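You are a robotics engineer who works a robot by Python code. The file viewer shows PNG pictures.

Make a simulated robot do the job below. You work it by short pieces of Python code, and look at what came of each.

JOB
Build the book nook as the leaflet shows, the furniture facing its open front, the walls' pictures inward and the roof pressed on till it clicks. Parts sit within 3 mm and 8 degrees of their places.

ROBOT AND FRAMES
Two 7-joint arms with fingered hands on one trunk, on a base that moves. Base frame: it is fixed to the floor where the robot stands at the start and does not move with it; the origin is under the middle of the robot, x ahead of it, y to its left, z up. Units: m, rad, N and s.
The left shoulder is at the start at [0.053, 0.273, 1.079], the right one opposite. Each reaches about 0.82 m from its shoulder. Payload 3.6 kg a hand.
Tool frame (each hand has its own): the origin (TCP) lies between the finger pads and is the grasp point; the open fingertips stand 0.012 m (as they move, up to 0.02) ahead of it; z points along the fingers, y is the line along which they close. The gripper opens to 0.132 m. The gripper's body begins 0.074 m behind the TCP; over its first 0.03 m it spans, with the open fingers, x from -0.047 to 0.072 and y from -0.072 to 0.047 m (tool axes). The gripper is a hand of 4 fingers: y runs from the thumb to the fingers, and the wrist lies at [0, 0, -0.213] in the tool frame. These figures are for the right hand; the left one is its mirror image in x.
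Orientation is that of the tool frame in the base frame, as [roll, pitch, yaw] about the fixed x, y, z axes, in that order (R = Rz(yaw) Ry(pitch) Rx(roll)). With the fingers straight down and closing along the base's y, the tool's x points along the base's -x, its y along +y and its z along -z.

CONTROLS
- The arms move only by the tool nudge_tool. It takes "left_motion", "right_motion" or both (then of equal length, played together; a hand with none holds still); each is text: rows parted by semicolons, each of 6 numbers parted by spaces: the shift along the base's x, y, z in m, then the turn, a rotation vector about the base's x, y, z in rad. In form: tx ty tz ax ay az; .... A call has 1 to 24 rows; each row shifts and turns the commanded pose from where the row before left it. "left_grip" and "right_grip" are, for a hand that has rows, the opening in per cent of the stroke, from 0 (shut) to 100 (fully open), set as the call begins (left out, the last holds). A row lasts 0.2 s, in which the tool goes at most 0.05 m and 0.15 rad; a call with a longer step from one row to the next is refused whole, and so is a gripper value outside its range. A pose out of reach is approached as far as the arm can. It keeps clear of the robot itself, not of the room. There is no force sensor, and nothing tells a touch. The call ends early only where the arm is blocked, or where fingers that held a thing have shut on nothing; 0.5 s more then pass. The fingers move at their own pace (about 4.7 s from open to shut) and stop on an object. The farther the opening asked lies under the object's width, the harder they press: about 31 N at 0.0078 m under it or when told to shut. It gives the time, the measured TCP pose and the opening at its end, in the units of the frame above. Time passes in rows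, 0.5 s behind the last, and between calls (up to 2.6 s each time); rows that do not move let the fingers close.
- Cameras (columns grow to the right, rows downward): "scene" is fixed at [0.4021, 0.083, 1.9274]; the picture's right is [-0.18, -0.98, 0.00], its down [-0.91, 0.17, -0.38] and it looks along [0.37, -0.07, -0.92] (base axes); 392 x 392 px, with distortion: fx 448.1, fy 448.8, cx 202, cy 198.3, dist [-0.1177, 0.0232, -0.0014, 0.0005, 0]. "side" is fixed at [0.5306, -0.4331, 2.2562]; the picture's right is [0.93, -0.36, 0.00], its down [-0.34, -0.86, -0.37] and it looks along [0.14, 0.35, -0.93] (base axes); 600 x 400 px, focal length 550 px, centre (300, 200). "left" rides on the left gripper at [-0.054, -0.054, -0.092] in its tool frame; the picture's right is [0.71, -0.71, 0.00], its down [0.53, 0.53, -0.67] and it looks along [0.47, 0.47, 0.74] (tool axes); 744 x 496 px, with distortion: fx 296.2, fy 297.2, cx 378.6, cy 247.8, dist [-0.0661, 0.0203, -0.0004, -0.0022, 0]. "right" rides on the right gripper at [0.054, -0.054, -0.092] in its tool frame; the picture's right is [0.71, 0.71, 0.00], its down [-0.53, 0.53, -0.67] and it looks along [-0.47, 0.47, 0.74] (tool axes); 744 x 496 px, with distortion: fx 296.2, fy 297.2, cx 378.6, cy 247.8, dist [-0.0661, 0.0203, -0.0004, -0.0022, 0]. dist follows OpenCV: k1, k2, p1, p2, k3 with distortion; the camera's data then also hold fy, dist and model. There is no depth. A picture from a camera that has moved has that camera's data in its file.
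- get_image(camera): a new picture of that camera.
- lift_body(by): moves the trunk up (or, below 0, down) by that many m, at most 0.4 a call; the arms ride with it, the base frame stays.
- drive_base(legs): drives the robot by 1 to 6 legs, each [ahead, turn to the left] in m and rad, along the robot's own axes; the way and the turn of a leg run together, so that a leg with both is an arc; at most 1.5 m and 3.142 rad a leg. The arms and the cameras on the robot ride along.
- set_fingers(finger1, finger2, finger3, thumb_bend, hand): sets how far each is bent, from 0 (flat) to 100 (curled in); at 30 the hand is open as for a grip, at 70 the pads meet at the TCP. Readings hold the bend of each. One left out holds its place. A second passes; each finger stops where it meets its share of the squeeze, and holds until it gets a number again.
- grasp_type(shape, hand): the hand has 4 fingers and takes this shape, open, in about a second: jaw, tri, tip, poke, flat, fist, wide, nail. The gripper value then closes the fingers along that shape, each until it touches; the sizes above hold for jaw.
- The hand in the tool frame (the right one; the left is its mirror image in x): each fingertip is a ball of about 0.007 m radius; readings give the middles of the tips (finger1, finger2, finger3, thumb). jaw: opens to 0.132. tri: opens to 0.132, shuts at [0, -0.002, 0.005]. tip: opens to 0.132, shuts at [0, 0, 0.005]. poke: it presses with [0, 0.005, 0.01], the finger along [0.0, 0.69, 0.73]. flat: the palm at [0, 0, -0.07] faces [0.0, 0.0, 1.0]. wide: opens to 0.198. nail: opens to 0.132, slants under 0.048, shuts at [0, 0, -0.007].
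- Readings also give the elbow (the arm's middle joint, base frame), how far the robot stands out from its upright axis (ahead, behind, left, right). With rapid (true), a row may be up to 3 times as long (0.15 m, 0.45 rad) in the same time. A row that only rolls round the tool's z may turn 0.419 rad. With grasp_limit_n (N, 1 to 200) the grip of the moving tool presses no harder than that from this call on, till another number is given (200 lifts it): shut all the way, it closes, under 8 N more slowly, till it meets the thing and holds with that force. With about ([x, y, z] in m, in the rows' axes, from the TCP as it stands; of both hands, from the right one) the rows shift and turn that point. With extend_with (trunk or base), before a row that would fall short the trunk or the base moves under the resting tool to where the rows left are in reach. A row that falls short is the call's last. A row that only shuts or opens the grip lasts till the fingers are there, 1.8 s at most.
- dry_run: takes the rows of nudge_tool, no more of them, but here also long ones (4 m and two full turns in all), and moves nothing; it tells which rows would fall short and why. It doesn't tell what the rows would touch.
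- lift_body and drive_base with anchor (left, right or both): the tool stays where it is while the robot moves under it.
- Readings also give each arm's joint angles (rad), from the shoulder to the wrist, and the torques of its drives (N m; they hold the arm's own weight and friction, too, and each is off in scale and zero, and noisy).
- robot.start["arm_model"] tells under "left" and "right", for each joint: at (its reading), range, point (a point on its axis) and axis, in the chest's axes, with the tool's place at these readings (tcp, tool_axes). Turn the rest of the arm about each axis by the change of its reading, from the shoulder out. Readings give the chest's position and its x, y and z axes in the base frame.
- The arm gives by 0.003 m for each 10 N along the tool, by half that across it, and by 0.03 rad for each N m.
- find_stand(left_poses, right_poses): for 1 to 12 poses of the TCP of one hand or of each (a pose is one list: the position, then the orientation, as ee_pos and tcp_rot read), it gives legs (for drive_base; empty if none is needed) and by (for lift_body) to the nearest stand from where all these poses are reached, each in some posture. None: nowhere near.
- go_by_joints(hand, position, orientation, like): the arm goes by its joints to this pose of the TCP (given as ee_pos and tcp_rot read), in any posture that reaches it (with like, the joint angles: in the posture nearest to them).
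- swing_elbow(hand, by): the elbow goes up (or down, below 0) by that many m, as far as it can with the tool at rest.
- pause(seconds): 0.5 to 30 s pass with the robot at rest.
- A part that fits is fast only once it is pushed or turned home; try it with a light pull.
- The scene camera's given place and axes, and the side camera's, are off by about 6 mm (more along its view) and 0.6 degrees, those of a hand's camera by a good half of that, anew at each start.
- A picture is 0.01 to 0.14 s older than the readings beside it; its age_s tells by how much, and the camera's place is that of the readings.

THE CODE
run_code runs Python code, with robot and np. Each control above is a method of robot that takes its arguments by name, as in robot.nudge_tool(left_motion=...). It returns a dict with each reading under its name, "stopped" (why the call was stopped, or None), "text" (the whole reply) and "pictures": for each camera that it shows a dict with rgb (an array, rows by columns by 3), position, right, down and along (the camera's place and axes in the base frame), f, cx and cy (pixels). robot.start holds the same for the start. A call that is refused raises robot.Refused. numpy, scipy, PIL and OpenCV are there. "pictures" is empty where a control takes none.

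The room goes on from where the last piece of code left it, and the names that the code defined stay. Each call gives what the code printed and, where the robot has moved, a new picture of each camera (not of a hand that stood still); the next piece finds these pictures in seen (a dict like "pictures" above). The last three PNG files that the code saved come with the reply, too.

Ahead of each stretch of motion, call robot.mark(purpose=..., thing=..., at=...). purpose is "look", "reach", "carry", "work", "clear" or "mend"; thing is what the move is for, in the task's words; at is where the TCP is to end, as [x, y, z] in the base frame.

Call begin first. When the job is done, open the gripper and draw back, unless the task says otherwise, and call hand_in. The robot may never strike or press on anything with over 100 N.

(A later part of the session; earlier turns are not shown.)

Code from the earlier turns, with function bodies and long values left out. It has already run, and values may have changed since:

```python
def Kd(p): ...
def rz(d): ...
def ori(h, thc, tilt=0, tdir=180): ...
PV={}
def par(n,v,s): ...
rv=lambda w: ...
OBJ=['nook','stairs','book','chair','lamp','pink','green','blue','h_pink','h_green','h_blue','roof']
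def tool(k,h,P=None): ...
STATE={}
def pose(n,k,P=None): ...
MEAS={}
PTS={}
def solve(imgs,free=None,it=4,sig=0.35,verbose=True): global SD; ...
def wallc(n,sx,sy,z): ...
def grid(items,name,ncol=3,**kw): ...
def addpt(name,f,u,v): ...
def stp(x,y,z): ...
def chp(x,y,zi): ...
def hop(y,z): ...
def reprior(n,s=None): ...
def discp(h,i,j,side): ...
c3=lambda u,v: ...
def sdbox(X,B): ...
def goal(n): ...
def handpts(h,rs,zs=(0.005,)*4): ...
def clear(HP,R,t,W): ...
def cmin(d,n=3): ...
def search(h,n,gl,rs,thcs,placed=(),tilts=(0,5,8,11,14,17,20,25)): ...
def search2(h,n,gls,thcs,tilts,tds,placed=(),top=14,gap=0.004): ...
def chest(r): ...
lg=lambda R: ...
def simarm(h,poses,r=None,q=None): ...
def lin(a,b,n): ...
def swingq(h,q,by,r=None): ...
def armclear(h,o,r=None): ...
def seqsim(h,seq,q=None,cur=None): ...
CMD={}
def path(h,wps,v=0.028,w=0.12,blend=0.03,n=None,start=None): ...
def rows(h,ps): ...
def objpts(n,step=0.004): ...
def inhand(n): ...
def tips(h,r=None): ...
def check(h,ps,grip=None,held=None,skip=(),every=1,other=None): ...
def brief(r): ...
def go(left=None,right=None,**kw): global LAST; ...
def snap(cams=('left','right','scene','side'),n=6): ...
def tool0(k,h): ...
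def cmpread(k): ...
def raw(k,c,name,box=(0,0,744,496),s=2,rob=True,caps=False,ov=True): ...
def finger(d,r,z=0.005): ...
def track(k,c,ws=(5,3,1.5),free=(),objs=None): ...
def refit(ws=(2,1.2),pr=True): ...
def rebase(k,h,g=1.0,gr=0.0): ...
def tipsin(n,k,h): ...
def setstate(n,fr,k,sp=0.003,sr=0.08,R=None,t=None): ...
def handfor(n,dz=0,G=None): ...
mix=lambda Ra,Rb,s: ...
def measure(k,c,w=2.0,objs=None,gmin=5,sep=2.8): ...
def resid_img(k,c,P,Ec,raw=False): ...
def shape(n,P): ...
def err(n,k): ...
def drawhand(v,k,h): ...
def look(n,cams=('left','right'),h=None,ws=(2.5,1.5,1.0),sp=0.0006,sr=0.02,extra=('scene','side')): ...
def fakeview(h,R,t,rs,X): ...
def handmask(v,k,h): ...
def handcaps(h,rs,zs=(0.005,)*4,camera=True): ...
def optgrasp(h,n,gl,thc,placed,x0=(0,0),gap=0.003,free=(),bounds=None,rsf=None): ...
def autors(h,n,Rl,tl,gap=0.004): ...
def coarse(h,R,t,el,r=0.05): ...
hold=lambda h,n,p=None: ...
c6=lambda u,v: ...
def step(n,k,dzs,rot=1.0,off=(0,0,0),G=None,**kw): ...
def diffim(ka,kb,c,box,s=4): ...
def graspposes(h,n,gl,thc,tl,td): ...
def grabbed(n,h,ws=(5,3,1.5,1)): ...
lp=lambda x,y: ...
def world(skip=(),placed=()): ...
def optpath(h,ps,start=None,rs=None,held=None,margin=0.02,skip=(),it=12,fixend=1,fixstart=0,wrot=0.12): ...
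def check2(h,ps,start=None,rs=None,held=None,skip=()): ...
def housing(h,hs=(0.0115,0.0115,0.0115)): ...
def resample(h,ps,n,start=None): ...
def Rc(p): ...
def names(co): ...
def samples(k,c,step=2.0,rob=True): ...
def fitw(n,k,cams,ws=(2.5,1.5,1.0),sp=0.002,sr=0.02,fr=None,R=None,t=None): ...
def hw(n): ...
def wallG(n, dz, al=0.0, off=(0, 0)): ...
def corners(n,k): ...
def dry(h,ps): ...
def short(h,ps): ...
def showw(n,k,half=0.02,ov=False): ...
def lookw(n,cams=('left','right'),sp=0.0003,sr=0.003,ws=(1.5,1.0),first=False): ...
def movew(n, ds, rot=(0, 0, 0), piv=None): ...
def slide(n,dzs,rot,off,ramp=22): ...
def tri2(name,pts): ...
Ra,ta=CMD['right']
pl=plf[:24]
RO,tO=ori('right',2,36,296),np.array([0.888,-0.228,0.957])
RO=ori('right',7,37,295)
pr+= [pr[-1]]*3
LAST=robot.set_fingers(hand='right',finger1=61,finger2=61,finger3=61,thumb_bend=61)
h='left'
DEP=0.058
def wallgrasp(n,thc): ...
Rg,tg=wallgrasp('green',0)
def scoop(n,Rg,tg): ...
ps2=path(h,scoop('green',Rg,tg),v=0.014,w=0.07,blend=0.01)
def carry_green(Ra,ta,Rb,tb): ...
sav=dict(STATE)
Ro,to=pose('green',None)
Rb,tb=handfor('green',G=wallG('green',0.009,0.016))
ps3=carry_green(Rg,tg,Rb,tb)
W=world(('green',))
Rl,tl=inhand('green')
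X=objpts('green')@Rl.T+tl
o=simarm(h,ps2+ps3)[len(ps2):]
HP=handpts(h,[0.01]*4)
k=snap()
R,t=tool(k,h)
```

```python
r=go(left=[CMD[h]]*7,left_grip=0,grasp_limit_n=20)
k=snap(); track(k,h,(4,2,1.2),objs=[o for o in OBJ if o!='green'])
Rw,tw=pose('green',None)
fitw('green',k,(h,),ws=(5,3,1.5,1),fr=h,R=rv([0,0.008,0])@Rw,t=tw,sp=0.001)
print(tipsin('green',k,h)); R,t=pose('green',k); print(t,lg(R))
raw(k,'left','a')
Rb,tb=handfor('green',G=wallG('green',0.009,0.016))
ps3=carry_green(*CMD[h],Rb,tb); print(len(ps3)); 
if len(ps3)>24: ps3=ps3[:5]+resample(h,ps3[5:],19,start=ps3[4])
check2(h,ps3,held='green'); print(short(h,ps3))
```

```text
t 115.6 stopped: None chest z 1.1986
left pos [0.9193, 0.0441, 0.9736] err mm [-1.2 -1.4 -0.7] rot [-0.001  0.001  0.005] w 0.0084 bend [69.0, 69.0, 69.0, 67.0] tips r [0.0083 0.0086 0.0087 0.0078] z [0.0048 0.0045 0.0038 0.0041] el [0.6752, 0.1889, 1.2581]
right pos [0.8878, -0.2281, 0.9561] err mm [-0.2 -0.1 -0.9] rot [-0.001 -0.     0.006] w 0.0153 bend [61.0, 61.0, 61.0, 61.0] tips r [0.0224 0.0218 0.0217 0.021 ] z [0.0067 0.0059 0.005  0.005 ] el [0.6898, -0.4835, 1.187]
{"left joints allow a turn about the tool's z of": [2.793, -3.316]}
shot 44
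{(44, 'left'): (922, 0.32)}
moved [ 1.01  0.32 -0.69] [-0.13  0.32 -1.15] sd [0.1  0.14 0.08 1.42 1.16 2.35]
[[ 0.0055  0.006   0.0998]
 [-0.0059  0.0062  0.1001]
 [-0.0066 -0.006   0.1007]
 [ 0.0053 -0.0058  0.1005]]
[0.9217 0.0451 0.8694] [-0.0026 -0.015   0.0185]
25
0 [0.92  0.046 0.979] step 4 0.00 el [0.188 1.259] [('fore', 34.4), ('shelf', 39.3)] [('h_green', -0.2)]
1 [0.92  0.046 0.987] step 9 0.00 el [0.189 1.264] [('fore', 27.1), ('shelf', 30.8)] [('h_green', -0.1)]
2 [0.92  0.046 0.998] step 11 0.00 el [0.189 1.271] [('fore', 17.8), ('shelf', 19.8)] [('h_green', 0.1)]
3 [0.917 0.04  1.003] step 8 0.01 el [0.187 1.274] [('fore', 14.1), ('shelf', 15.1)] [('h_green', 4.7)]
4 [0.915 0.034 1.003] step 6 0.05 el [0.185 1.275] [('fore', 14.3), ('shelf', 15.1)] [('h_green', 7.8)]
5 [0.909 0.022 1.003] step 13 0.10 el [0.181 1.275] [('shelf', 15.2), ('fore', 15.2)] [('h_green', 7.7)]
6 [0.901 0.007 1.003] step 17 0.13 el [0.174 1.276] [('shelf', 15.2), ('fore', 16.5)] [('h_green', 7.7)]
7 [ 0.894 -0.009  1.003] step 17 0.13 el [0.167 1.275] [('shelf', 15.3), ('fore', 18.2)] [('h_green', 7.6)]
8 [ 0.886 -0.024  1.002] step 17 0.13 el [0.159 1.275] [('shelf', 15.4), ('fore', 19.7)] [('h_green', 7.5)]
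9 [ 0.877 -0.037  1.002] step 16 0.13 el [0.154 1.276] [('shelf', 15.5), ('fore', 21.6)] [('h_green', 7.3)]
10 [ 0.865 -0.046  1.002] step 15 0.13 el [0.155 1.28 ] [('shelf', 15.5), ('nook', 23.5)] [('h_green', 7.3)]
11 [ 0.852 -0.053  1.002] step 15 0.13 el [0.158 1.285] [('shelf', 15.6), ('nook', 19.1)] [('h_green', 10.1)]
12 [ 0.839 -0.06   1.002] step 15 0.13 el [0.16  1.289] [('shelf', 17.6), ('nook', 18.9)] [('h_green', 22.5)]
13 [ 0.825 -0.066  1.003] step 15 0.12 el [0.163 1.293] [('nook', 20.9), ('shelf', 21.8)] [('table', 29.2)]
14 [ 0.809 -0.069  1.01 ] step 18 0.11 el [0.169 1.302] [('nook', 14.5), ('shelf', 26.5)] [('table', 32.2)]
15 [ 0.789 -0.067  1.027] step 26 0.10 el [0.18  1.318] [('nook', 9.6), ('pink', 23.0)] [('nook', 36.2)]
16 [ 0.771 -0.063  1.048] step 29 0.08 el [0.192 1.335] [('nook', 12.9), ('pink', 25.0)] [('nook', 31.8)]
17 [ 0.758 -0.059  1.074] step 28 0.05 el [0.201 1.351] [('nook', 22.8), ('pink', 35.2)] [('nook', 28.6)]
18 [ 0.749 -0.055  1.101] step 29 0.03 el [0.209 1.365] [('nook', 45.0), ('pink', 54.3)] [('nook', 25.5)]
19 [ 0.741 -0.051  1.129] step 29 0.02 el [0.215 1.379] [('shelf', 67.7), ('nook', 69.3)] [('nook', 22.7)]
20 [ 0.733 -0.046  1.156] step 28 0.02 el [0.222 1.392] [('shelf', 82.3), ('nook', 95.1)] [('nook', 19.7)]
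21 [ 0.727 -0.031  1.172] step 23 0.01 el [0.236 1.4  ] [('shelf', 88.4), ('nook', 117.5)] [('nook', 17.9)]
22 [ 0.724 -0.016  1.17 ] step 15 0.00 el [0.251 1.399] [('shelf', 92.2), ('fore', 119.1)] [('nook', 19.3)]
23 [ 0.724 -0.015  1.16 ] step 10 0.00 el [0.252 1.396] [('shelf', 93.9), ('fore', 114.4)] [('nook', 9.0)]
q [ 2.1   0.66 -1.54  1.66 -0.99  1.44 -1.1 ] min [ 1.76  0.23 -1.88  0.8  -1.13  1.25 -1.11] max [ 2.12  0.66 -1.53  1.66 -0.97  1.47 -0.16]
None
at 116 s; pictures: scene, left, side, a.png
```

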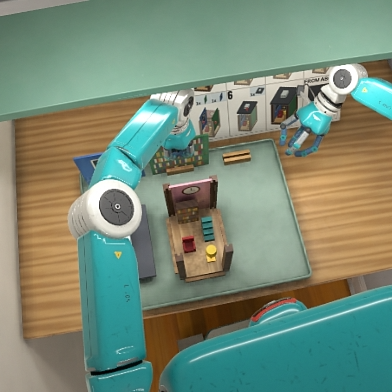

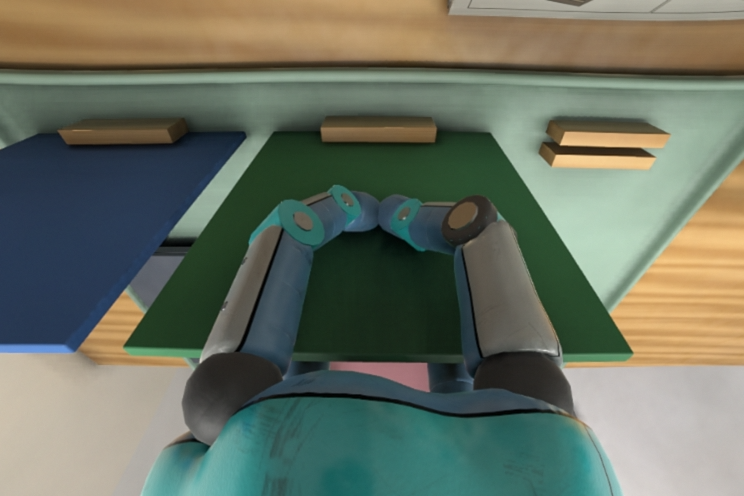

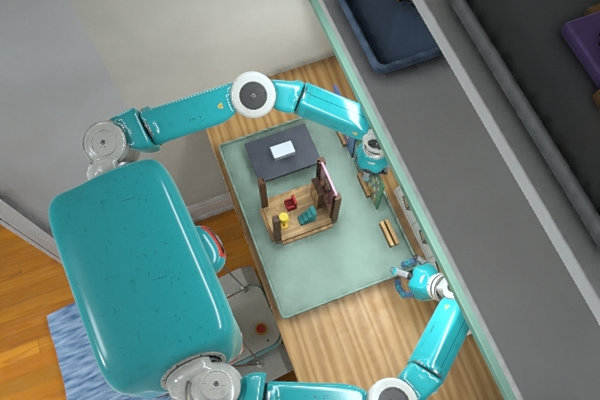

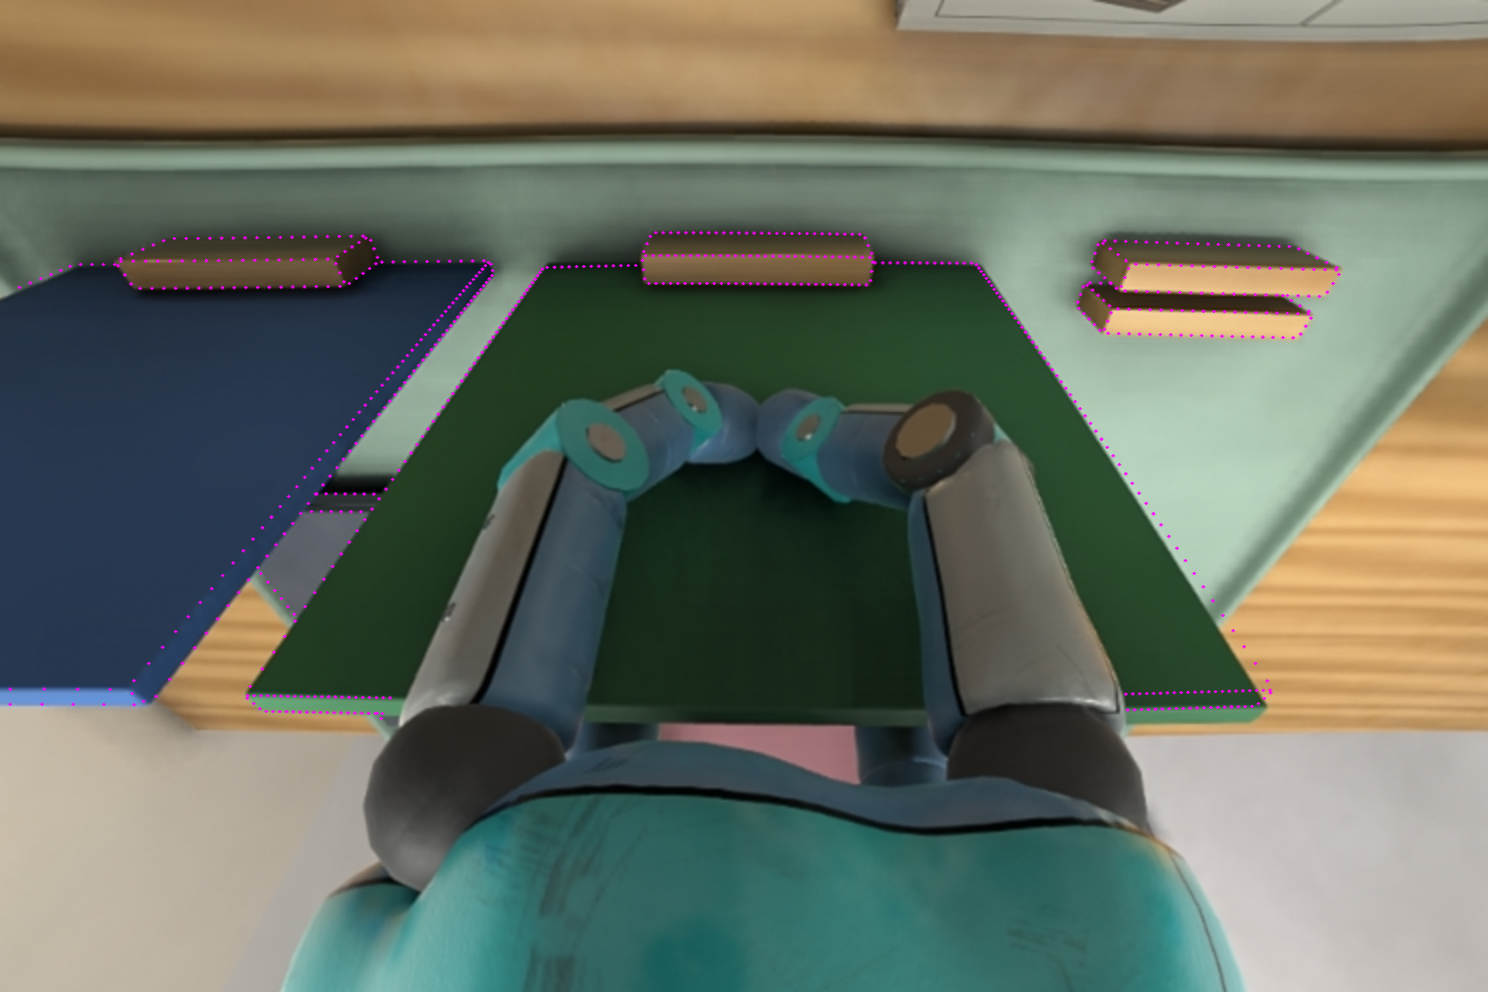

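```python
def initw(n,k,pts,s=2,h='left'):
    MEAS.pop((k,h),None); measure(k,h,1.2,objs=[o for o in OBJ if o!=n])
    PTS[k,h]=[(wallc(n,1,sy,z),(np.array(uv)+.5)/s-.5) for (sy,z),uv in zip(((1,1),(-1,1),(1,0),(-1,0)),pts)]
    nm=setstate(n,h,k,0.003,0.05); solve([(k,h)],free=[nm],it=3); PTS.pop((k,h))
initw('green',k,[(247,693),(1266,705),(548,265),(980,264)])
fitw('green',k,(h,),ws=(2,1.2,1),sp=0.001)
print(tipsin('green',k,h)); R,t=pose('green',k); print(t,lg(R))
raw(k,'left','a',box=(100,100,660,400))
Rb,tb=handfor('green',G=wallG('green',0.010,0.016))
def carry_green(Ra,ta,Rb,tb):
    pa=path(h,[(Ra,ta+np.array([-0.02,0,1])*0.0285),(rz(-3)@Ra,ta+[-0.012,-0.028,0.0285])],v=0.011,blend=0.005,start=(Ra,ta))[:-3]
    z=ta[2]+0.028
    return pa+path(h,[(ori(h,-38),[0.88,-0.042,z]),(ori(h,-72),[0.817,-0.08,z]),(ori(h,-85),[0.765,-0.072,1.05]),(mix(ori(h,-90),Rb,0.7),[0.728,-0.048,tb[2]+0.012]),(Rb,tb+[0,0,0.018]),(Rb,tb)],v=0.028,w=0.12,blend=0.022,start=pa[-1],n=19)
ps3=carry_green(*CMD[h],Rb,tb); check2(h,ps3,held='green'); print(short(h,ps3))
```

```text
{(44, 'left'): (705, 0.36)}
{(44, 'left'): (1025, 0.26)}
moved [-0.51 -0.46 -0.45] [ 0.02 -0.21  0.39] sd [0.08 0.08 0.03 0.93 0.94 1.68]
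[[ 0.0059  0.0062  0.0991]
 [-0.0056  0.0063  0.0996]
 [-0.0061 -0.0059  0.1001]
 [ 0.0057 -0.0056  0.0997]]
[0.9226 0.0435 0.8701] [-0.0162 -0.0281  0.0094]
0 [0.92  0.046 0.979] step 4 0.00 el [0.188 1.259] [('fore', 34.4), ('shelf', 39.3)] [('h_green', -0.7)]
1 [0.92  0.046 0.987] step 9 0.00 el [0.189 1.264] [('fore', 27.1), ('shelf', 30.8)] [('h_green', -0.6)]
2 [0.92  0.046 0.998] step 11 0.00 el [0.189 1.271] [('fore', 17.8), ('shelf', 19.8)] [('h_green', -0.4)]
3 [0.917 0.04  1.003] step 8 0.01 el [0.187 1.274] [('fore', 14.1), ('shelf', 15.1)] [('h_green', 4.9)]
4 [0.915 0.033 1.003] step 7 0.05 el [0.185 1.274] [('fore', 14.4), ('shelf', 15.1)] [('h_green', 7.8)]
5 [0.909 0.02  1.003] step 14 0.10 el [0.179 1.275] [('shelf', 15.2), ('fore', 15.4)] [('h_green', 7.5)]
6 [0.901 0.003 1.003] step 19 0.13 el [0.171 1.275] [('shelf', 15.2), ('fore', 16.8)] [('h_green', 7.4)]
7 [ 0.893 -0.013  1.003] step 19 0.13 el [0.163 1.274] [('shelf', 15.3), ('fore', 18.5)] [('h_green', 7.3)]
8 [ 0.885 -0.03   1.002] step 19 0.13 el [0.153 1.273] [('shelf', 15.4), ('fore', 20.2)] [('h_green', 7.1)]
9 [ 0.875 -0.044  1.002] step 17 0.13 el [0.148 1.274] [('shelf', 15.5), ('fore', 22.2)] [('h_green', 7.0)]
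10 [ 0.861 -0.053  1.002] step 17 0.13 el [0.151 1.28 ] [('shelf', 15.6), ('nook', 25.2)] [('h_green', 7.8)]
11 [ 0.847 -0.062  1.002] step 17 0.13 el [0.153 1.284] [('shelf', 16.0), ('nook', 23.9)] [('h_green', 20.7)]
12 [ 0.833 -0.07   1.002] step 17 0.13 el [0.154 1.288] [('shelf', 19.0), ('nook', 25.5)] [('table', 28.5)]
13 [ 0.817 -0.077  1.005] step 17 0.13 el [0.156 1.294] [('shelf', 24.0), ('nook', 25.1)] [('h_pink', 28.8)]
14 [ 0.797 -0.077  1.021] step 26 0.11 el [0.167 1.31 ] [('nook', 18.0), ('shelf', 28.4)] [('h_pink', 35.7)]
15 [ 0.775 -0.073  1.042] step 31 0.10 el [0.181 1.329] [('nook', 19.4), ('pink', 31.9)] [('nook', 42.1)]
16 [ 0.76  -0.068  1.068] step 30 0.06 el [0.191 1.347] [('nook', 27.2), ('pink', 40.0)] [('nook', 38.5)]
17 [ 0.751 -0.063  1.098] step 31 0.02 el [0.2   1.363] [('nook', 44.7), ('pink', 55.4)] [('nook', 33.6)]
18 [ 0.742 -0.057  1.127] step 31 0.02 el [0.208 1.379] [('shelf', 67.3), ('nook', 69.0)] [('nook', 28.9)]
19 [ 0.733 -0.051  1.156] step 31 0.02 el [0.216 1.393] [('shelf', 82.9), ('nook', 95.2)] [('nook', 24.7)]
20 [ 0.727 -0.033  1.173] step 25 0.01 el [0.233 1.402] [('shelf', 89.3), ('nook', 118.9)] [('nook', 21.8)]
21 [ 0.724 -0.017  1.171] step 17 0.00 el [0.248 1.402] [('shelf', 93.7), ('fore', 122.0)] [('nook', 20.8)]
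22 [ 0.724 -0.016  1.16 ] step 11 0.00 el [0.25  1.398] [('shelf', 95.3), ('fore', 117.1)] [('nook', 10.0)]
q [ 2.11  0.65 -1.55  1.67 -1.    1.44 -1.08] min [ 1.76  0.21 -1.88  0.8  -1.12  1.26 -1.09] max [ 2.13  0.65 -1.53  1.67 -0.97  1.47 -0.16]
None
at 116 s; pictures: scene, side, a.png
```

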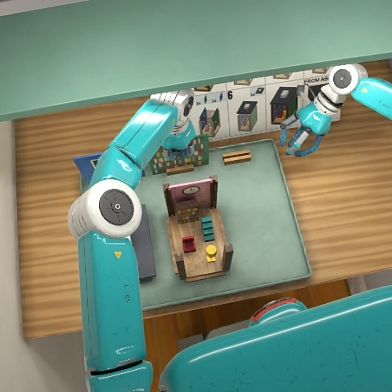

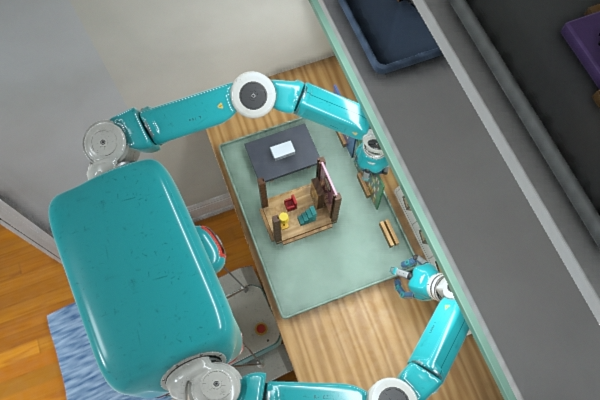

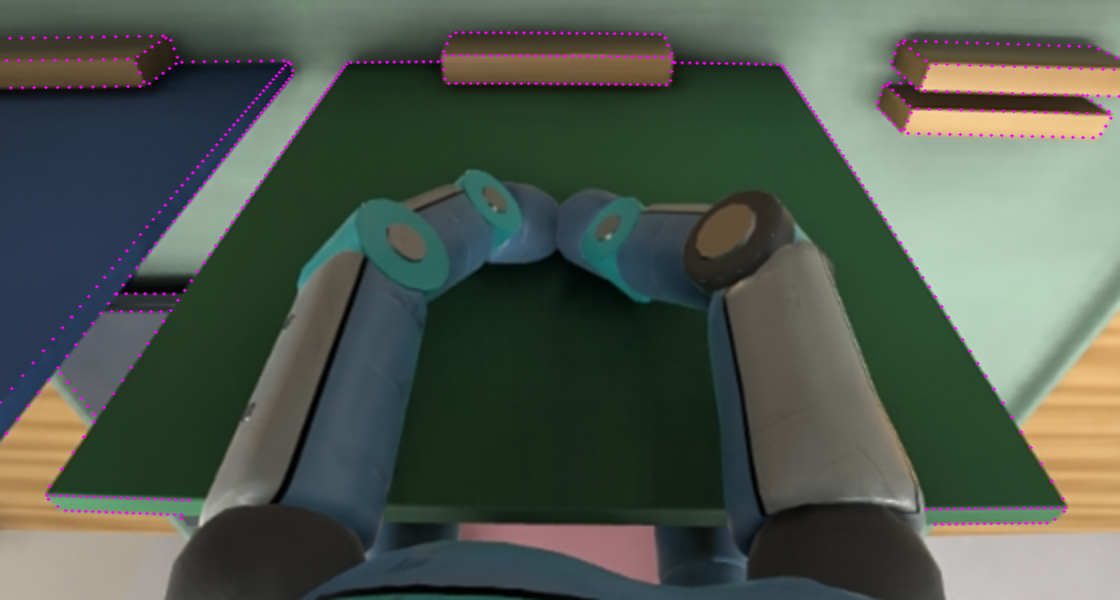

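```python
robot.mark(purpose='carry',thing='green side wall',at=[float(x) for x in handfor('green')[1].round(4)])
r=go(left=ps3)
k=lookw('green',first=True,sp=0.001,sr=0.01)
raw(k,'left','a',box=(100,60,660,400)); raw(k,'right','b',box=(0,130,250,400),s=4)
```

```text
t 120.7 stopped: None chest z 1.1985
left pos [0.7254, -0.0169, 1.1593] err mm [ 1.2 -1.2 -0.6] rot [0.002 0.007 0.007] w 0.008 bend [69.0, 69.0, 69.0, 67.0] tips r [0.0083 0.0086 0.0087 0.0086] z [0.0048 0.0045 0.0038 0.0039] el [0.6189, 0.2513, 1.398]
right pos [0.8877, -0.2281, 0.956] err mm [-0.3 -0.1 -1. ] rot [-0.001 -0.     0.006] w 0.0153 bend [61.0, 61.0, 61.0, 61.0] tips r [0.0224 0.0218 0.0217 0.021 ] z [0.0067 0.0059 0.005  0.005 ] el [0.6944, -0.4807, 1.1875]
{"left joints allow a turn about the tool's z of": [2.094, -4.887]}
shot 45
{(45, 'left'): (1009, 0.13)}
moved [-0.23 -0.39 -0.09] [ 0.21 -0.1  -0.61] sd [0.08 0.08 0.03 0.97 1.02 1.87]
{(45, 'left'): (983, 0.12), (45, 'right'): (851, 0.12)}
moved [-0.02 -0.03 -0.  ] [ 0.02 -0.02 -0.01] sd [0.08 0.07 0.03 0.84 0.8  1.28]
corner 1 across,along,up mm [ 0.58 -0.26  9.41]
corner -1 across,along,up mm [ 3.11 -0.2  12.94]
turn mrad (in plane, lean, yaw) [-24.   -3.4  17.3]
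at 121 s; pictures: scene, left, side, a.png, b.png
```

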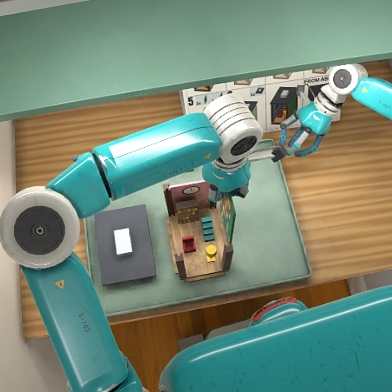

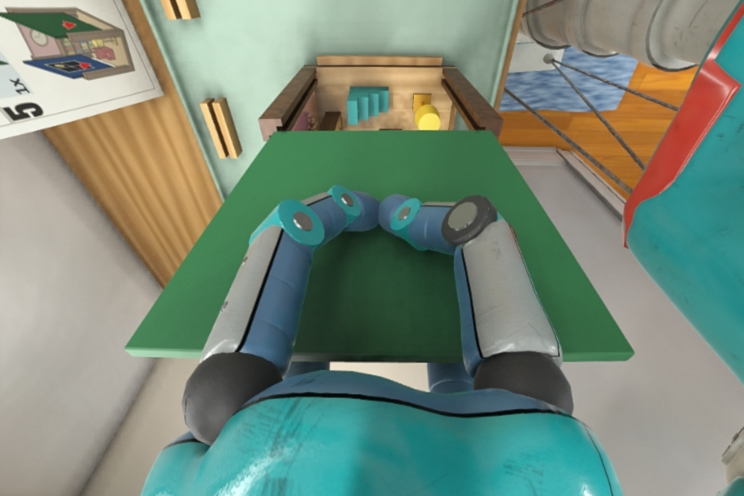

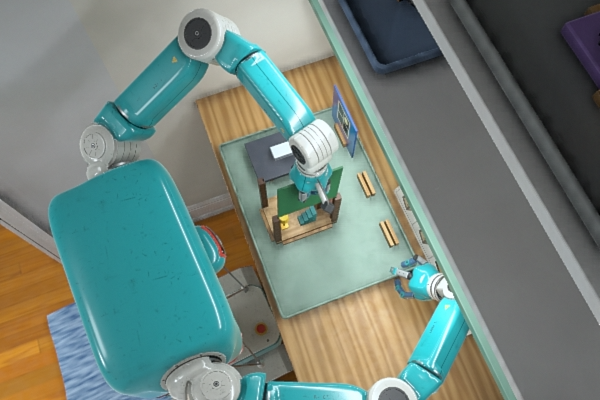

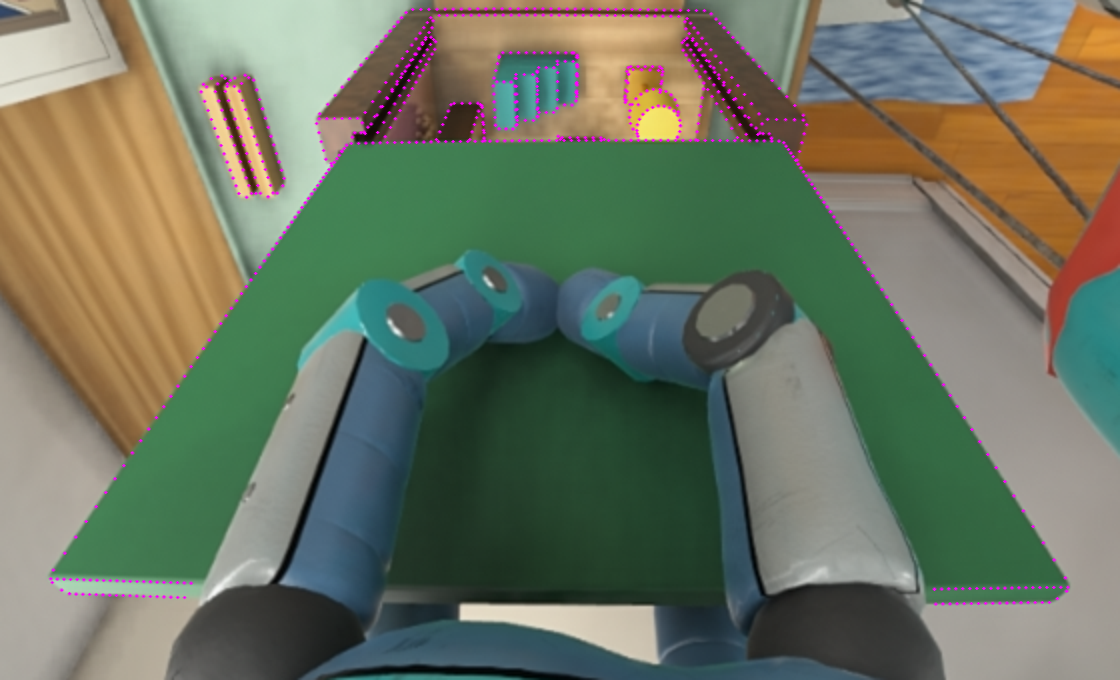

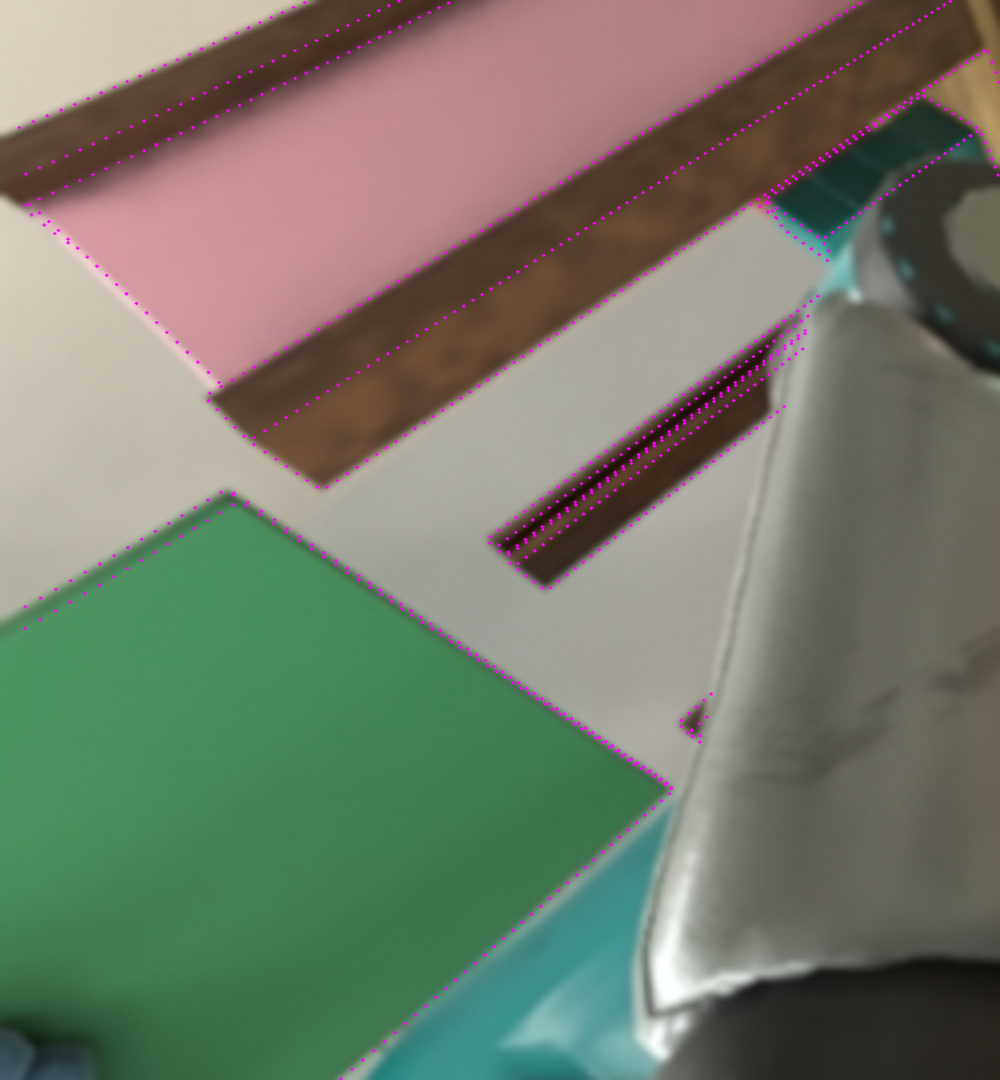

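```python
r=go(left=movew('green',[(-0.9,0.1,-1.5),(-1.7,0.2,-3.8),(-1.85,0.2,-6)],rot=(0,0,-17)))
k=lookw('green')
it=showw('green',k); grid([it[2],it[3]],'a',ncol=2,size=(600,600),ov=True)
```

```text
t 121.8 stopped: None chest z 1.1985
left pos [0.7243, -0.0147, 1.1539] err mm [-0.1 -0.8  0. ] rot [-0.002  0.002  0.004] w 0.0079 bend [69.0, 69.0, 69.0, 67.0] tips r [0.0083 0.0086 0.0087 0.0086] z [0.0048 0.0045 0.0038 0.0039] el [0.6215, 0.2521, 1.3944]
right pos [0.8877, -0.2281, 0.9561] err mm [-0.3 -0.1 -0.9] rot [-0.001 -0.     0.006] w 0.0153 bend [61.0, 61.0, 61.0, 61.0] tips r [0.0224 0.0218 0.0217 0.021 ] z [0.0067 0.0059 0.005  0.005 ] el [0.6923, -0.4846, 1.1829]
{"left joints allow a turn about the tool's z of": [2.094, -4.887]}
shot 46
{(46, 'left'): (979, 0.12), (46, 'right'): (864, 0.13)}
moved [-0.11  0.23  0.01] [-0.13 -0.07  0.  ] sd [0.07 0.06 0.03 0.77 0.72 1.14]
corner 1 across,along,up mm [-0.7   0.44  3.43]
corner -1 across,along,up mm [-1.11  0.46  5.93]
turn mrad (in plane, lean, yaw) [-17.   -3.8  -2.7]
at 122 s; pictures: scene, left, side, a.png
```

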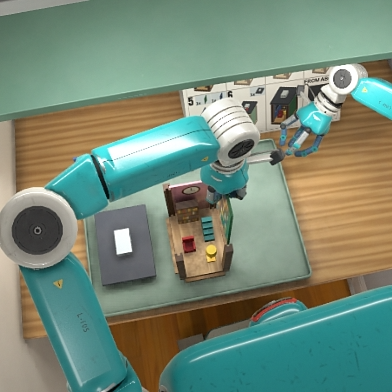

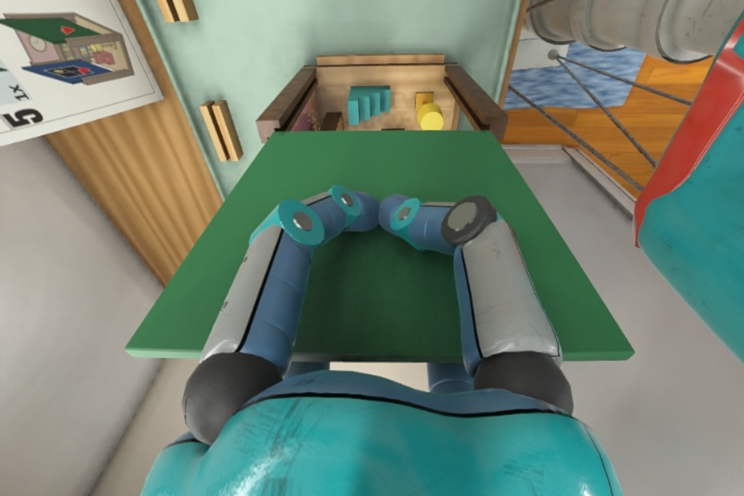

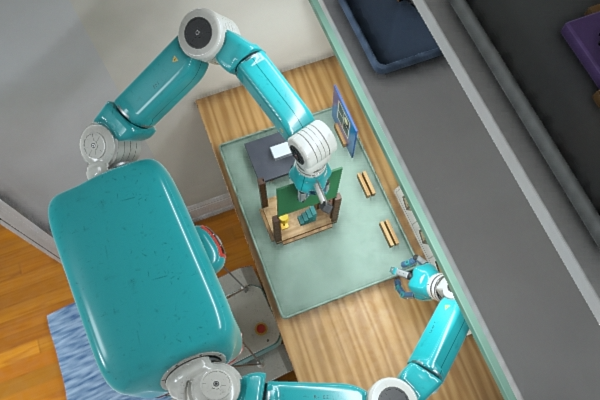

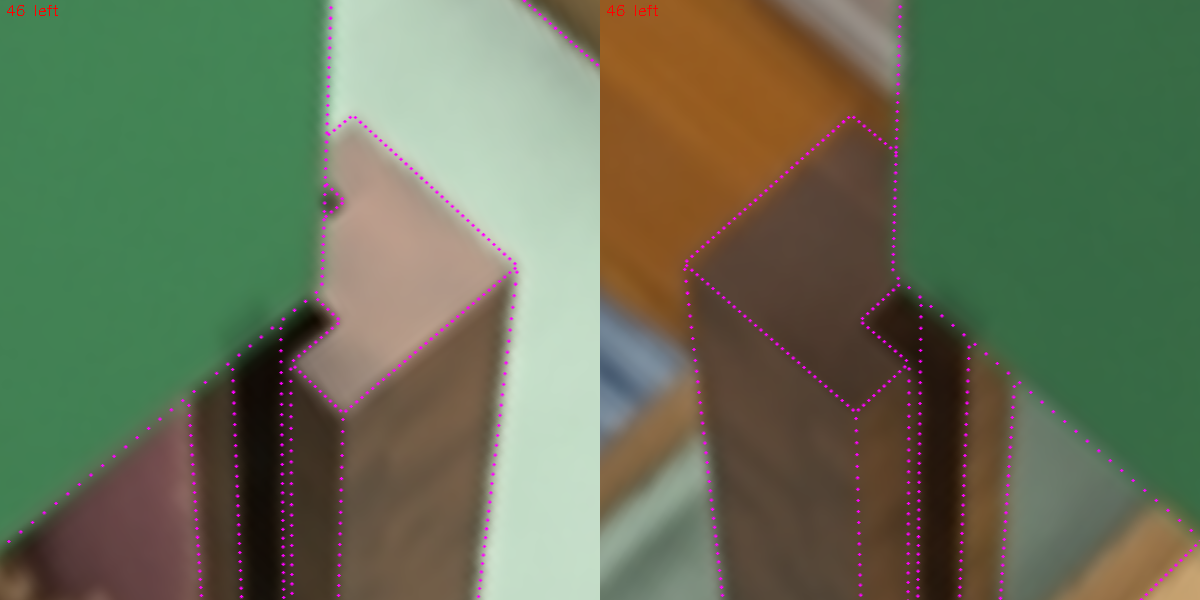

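```python
r=go(left=movew('green',[(0.6,-0.2,-1.2),(0.85,-0.35,-2.3)],rot=(0,0,2.5)))
k=lookw('green')
it=showw('green',k); grid([it[2],it[3]],'a',ncol=2,size=(600,600),ov=True)
```

```text
t 122.7 stopped: None chest z 1.1985
left pos [0.7231, -0.016, 1.1513] err mm [-1.  -1.2 -0.3] rot [-0.002  0.002  0.001] w 0.0079 bend [69.0, 69.0, 69.0, 67.0] tips r [0.0083 0.0086 0.0087 0.0086] z [0.0048 0.0045 0.0038 0.0039] el [0.6215, 0.2521, 1.3944]
right pos [0.8877, -0.2281, 0.9561] err mm [-0.3 -0.1 -0.9] rot [-0.001 -0.     0.006] w 0.0153 bend [61.0, 61.0, 61.0, 61.0] tips r [0.0224 0.0218 0.0217 0.021 ] z [0.0067 0.0059 0.005  0.005 ] el [0.6923, -0.4846, 1.1829]
{"left joints allow a turn about the tool's z of": [2.094, -4.887]}
shot 47
{(47, 'left'): (978, 0.12), (47, 'right'): (879, 0.13)}
moved [-0.03  0.01  0.02] [-0.02 -0.02  0.03] sd [0.07 0.07 0.03 0.8  0.75 1.19]
corner 1 across,along,up mm [ 0.51 -0.39  1.82]
corner -1 across,along,up mm [ 0.01 -0.37  4.19]
turn mrad (in plane, lean, yaw) [-16.1  -3.3  -3.4]
at 123 s; pictures: scene, side, a.png
```

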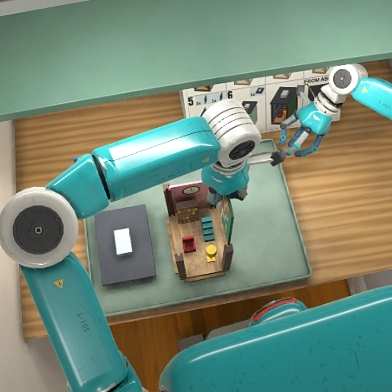

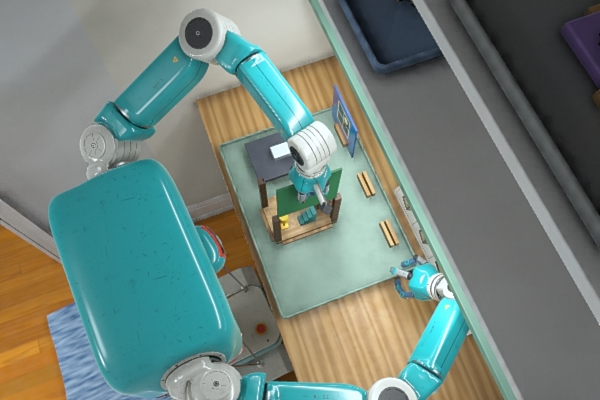

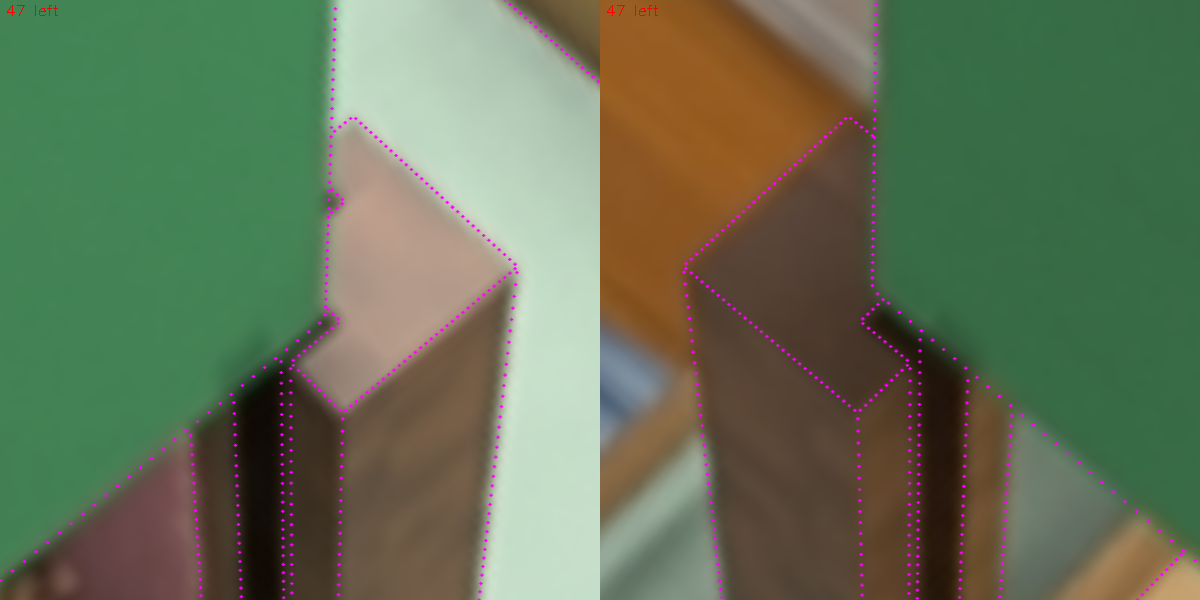

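```python
r=go(left=movew('green',[(-0.25,0.2,-1.4),(-0.3,0.3,-3.0),(-0.3,0.3,-4.9),(-0.3,0.3,-7.0)]))
k=lookw('green',sp=0.001,sr=0.01,ws=(2.5,1.5,1))
it=showw('green',k); grid([it[2],it[3],it[0]],'a',ncol=3,size=(500,500),ov=False)
```

```text
t 124.0 stopped: None chest z 1.1985
left pos [0.7231, -0.0149, 1.1448] err mm [-1.3 -0.4  0.2] rot [-0.002  0.002  0.001] w 0.0079 bend [69.0, 69.0, 69.0, 67.0] tips r [0.0083 0.009  0.0087 0.0086] z [0.0048 0.0057 0.0038 0.0039] el [0.6186, 0.251, 1.3909]
right pos [0.8877, -0.2281, 0.9561] err mm [-0.3 -0.1 -0.9] rot [-0.001 -0.     0.006] w 0.0153 bend [61.0, 61.0, 61.0, 61.0] tips r [0.0224 0.0218 0.0217 0.021 ] z [0.0067 0.0059 0.005  0.005 ] el [0.6923, -0.4846, 1.1829]
{"left joints allow a turn about the tool's z of": [2.094, -4.887]}
shot 48
{(48, 'left'): (962, 0.1), (48, 'right'): (918, 0.13)}
moved [ 0.26 -0.49 -0.03] [ 0.3   0.18 -0.06] sd [0.08 0.07 0.03 0.84 0.79 1.28]
corner 1 across,along,up mm [-0.17  0.   -6.31]
corner -1 across,along,up mm [-0.45  0.04 -3.11]
turn mrad (in plane, lean, yaw) [-21.7  -5.5  -1.9]
at 124 s; pictures: scene, left, side, a.png
```

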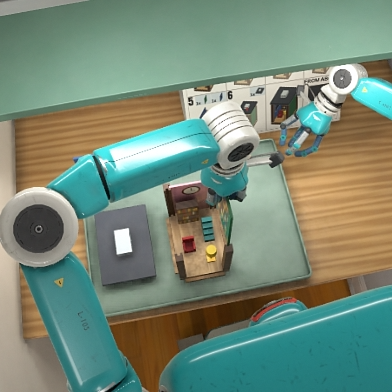

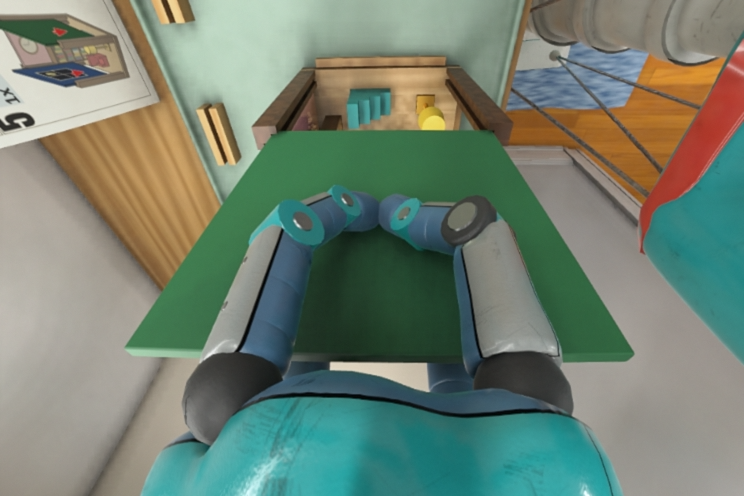

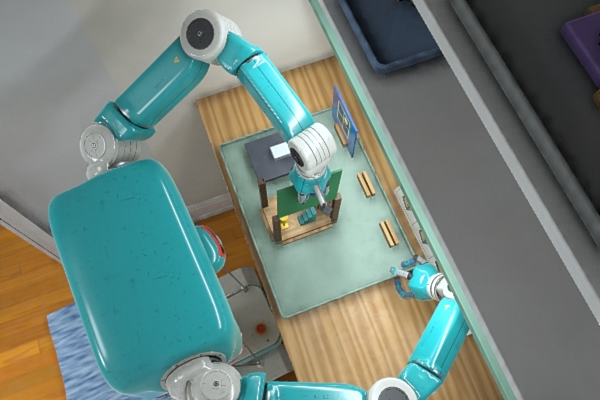

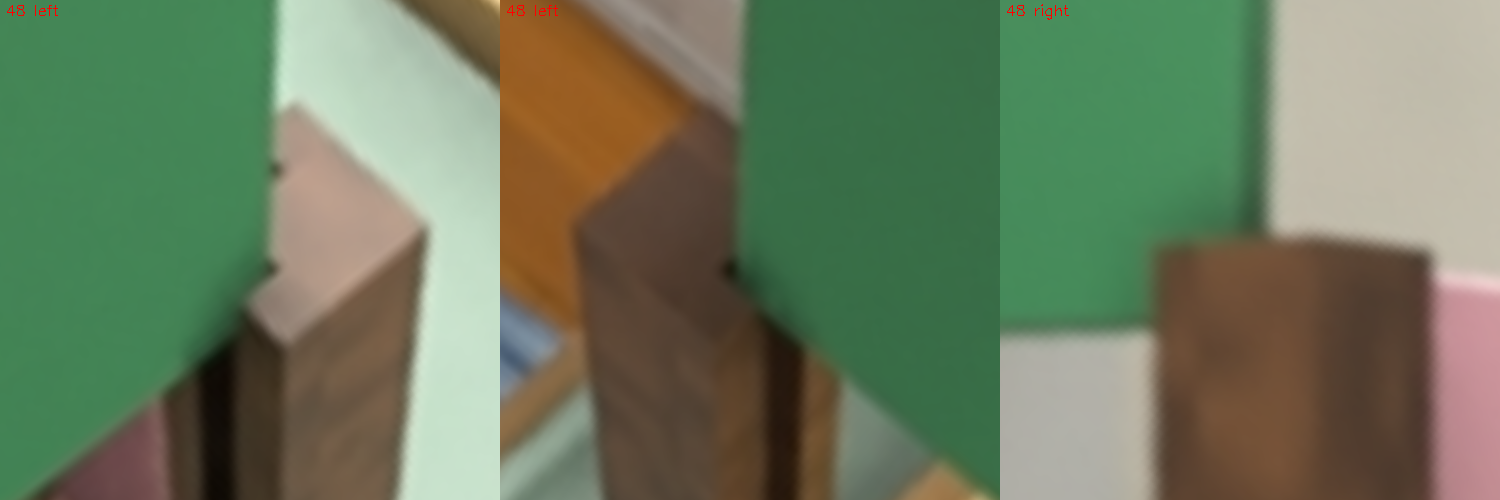

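```python
dz=[3,8,15,24,35,48,62,76,90,104,118,131,141,148,152,154.3,155.6]
ps=slide('green',dz,(21,5,1.5),(0.3,0)); print(short(h,ps)); check(h,ps[-1:],held='green')
r=go(left=ps)
k=lookw('green',sp=0.001,sr=0.01,ws=(2.5,1.5,1)); err('green',k)
raw(k,'left','a',box=(0,0,744,450)); raw(k,'right','b',box=(0,60,280,330),s=4,ov=False)
```

```text
None
0 [ 0.722 -0.015  0.989] el [0.656 0.237 1.323] [('nook', 30.1), ('book', 36.6), ('pink', 40.1)] [('nook', -4.0), ('pink', 2.6)]
q [ 1.9   0.53 -1.74  1.81 -1.31  1.12 -0.92] q7 range -0.92 -0.92 q6 max 1.12 q3 min -1.74
t 127.9 stopped: None chest z 1.197
left pos [0.7215, -0.0169, 0.9901] err mm [-0.7 -1.6  1.1] rot [-0.004  0.005  0.001] w 0.0079 bend [69.0, 69.0, 69.0, 67.0] tips r [0.0083 0.009  0.0087 0.0086] z [0.0048 0.0057 0.0038 0.0039] el [0.6582, 0.235, 1.3254]
right pos [0.8877, -0.2281, 0.9561] err mm [-0.3 -0.1 -0.9] rot [-0.001 -0.     0.006] w 0.0153 bend [61.0, 61.0, 61.0, 61.0] tips r [0.0224 0.0218 0.0217 0.021 ] z [0.0067 0.0059 0.005  0.005 ] el [0.6923, -0.4846, 1.1829]
{"left joints allow a turn about the tool's z of": [2.094, -4.538]}
shot 49
{(49, 'left'): (1215, 0.15), (49, 'right'): (644, 0.13)}
moved [ 0.1   0.28 -0.04] [-0.26  0.24 -0.16] sd [0.12 0.11 0.06 1.3  1.37 2.84]
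corner 1 across,along,up mm [   0.19   -0.67 -159.87]
corner -1 across,along,up mm [   0.24   -0.67 -159.49]
turn mrad (in plane, lean, yaw) [-2.6  1.8  0.3]
green off goal mm [-0.67 -0.22  0.38] rot deg [0.1  0.15 0.02]
at 128 s; pictures: scene, left, side, a.png, b.png
```

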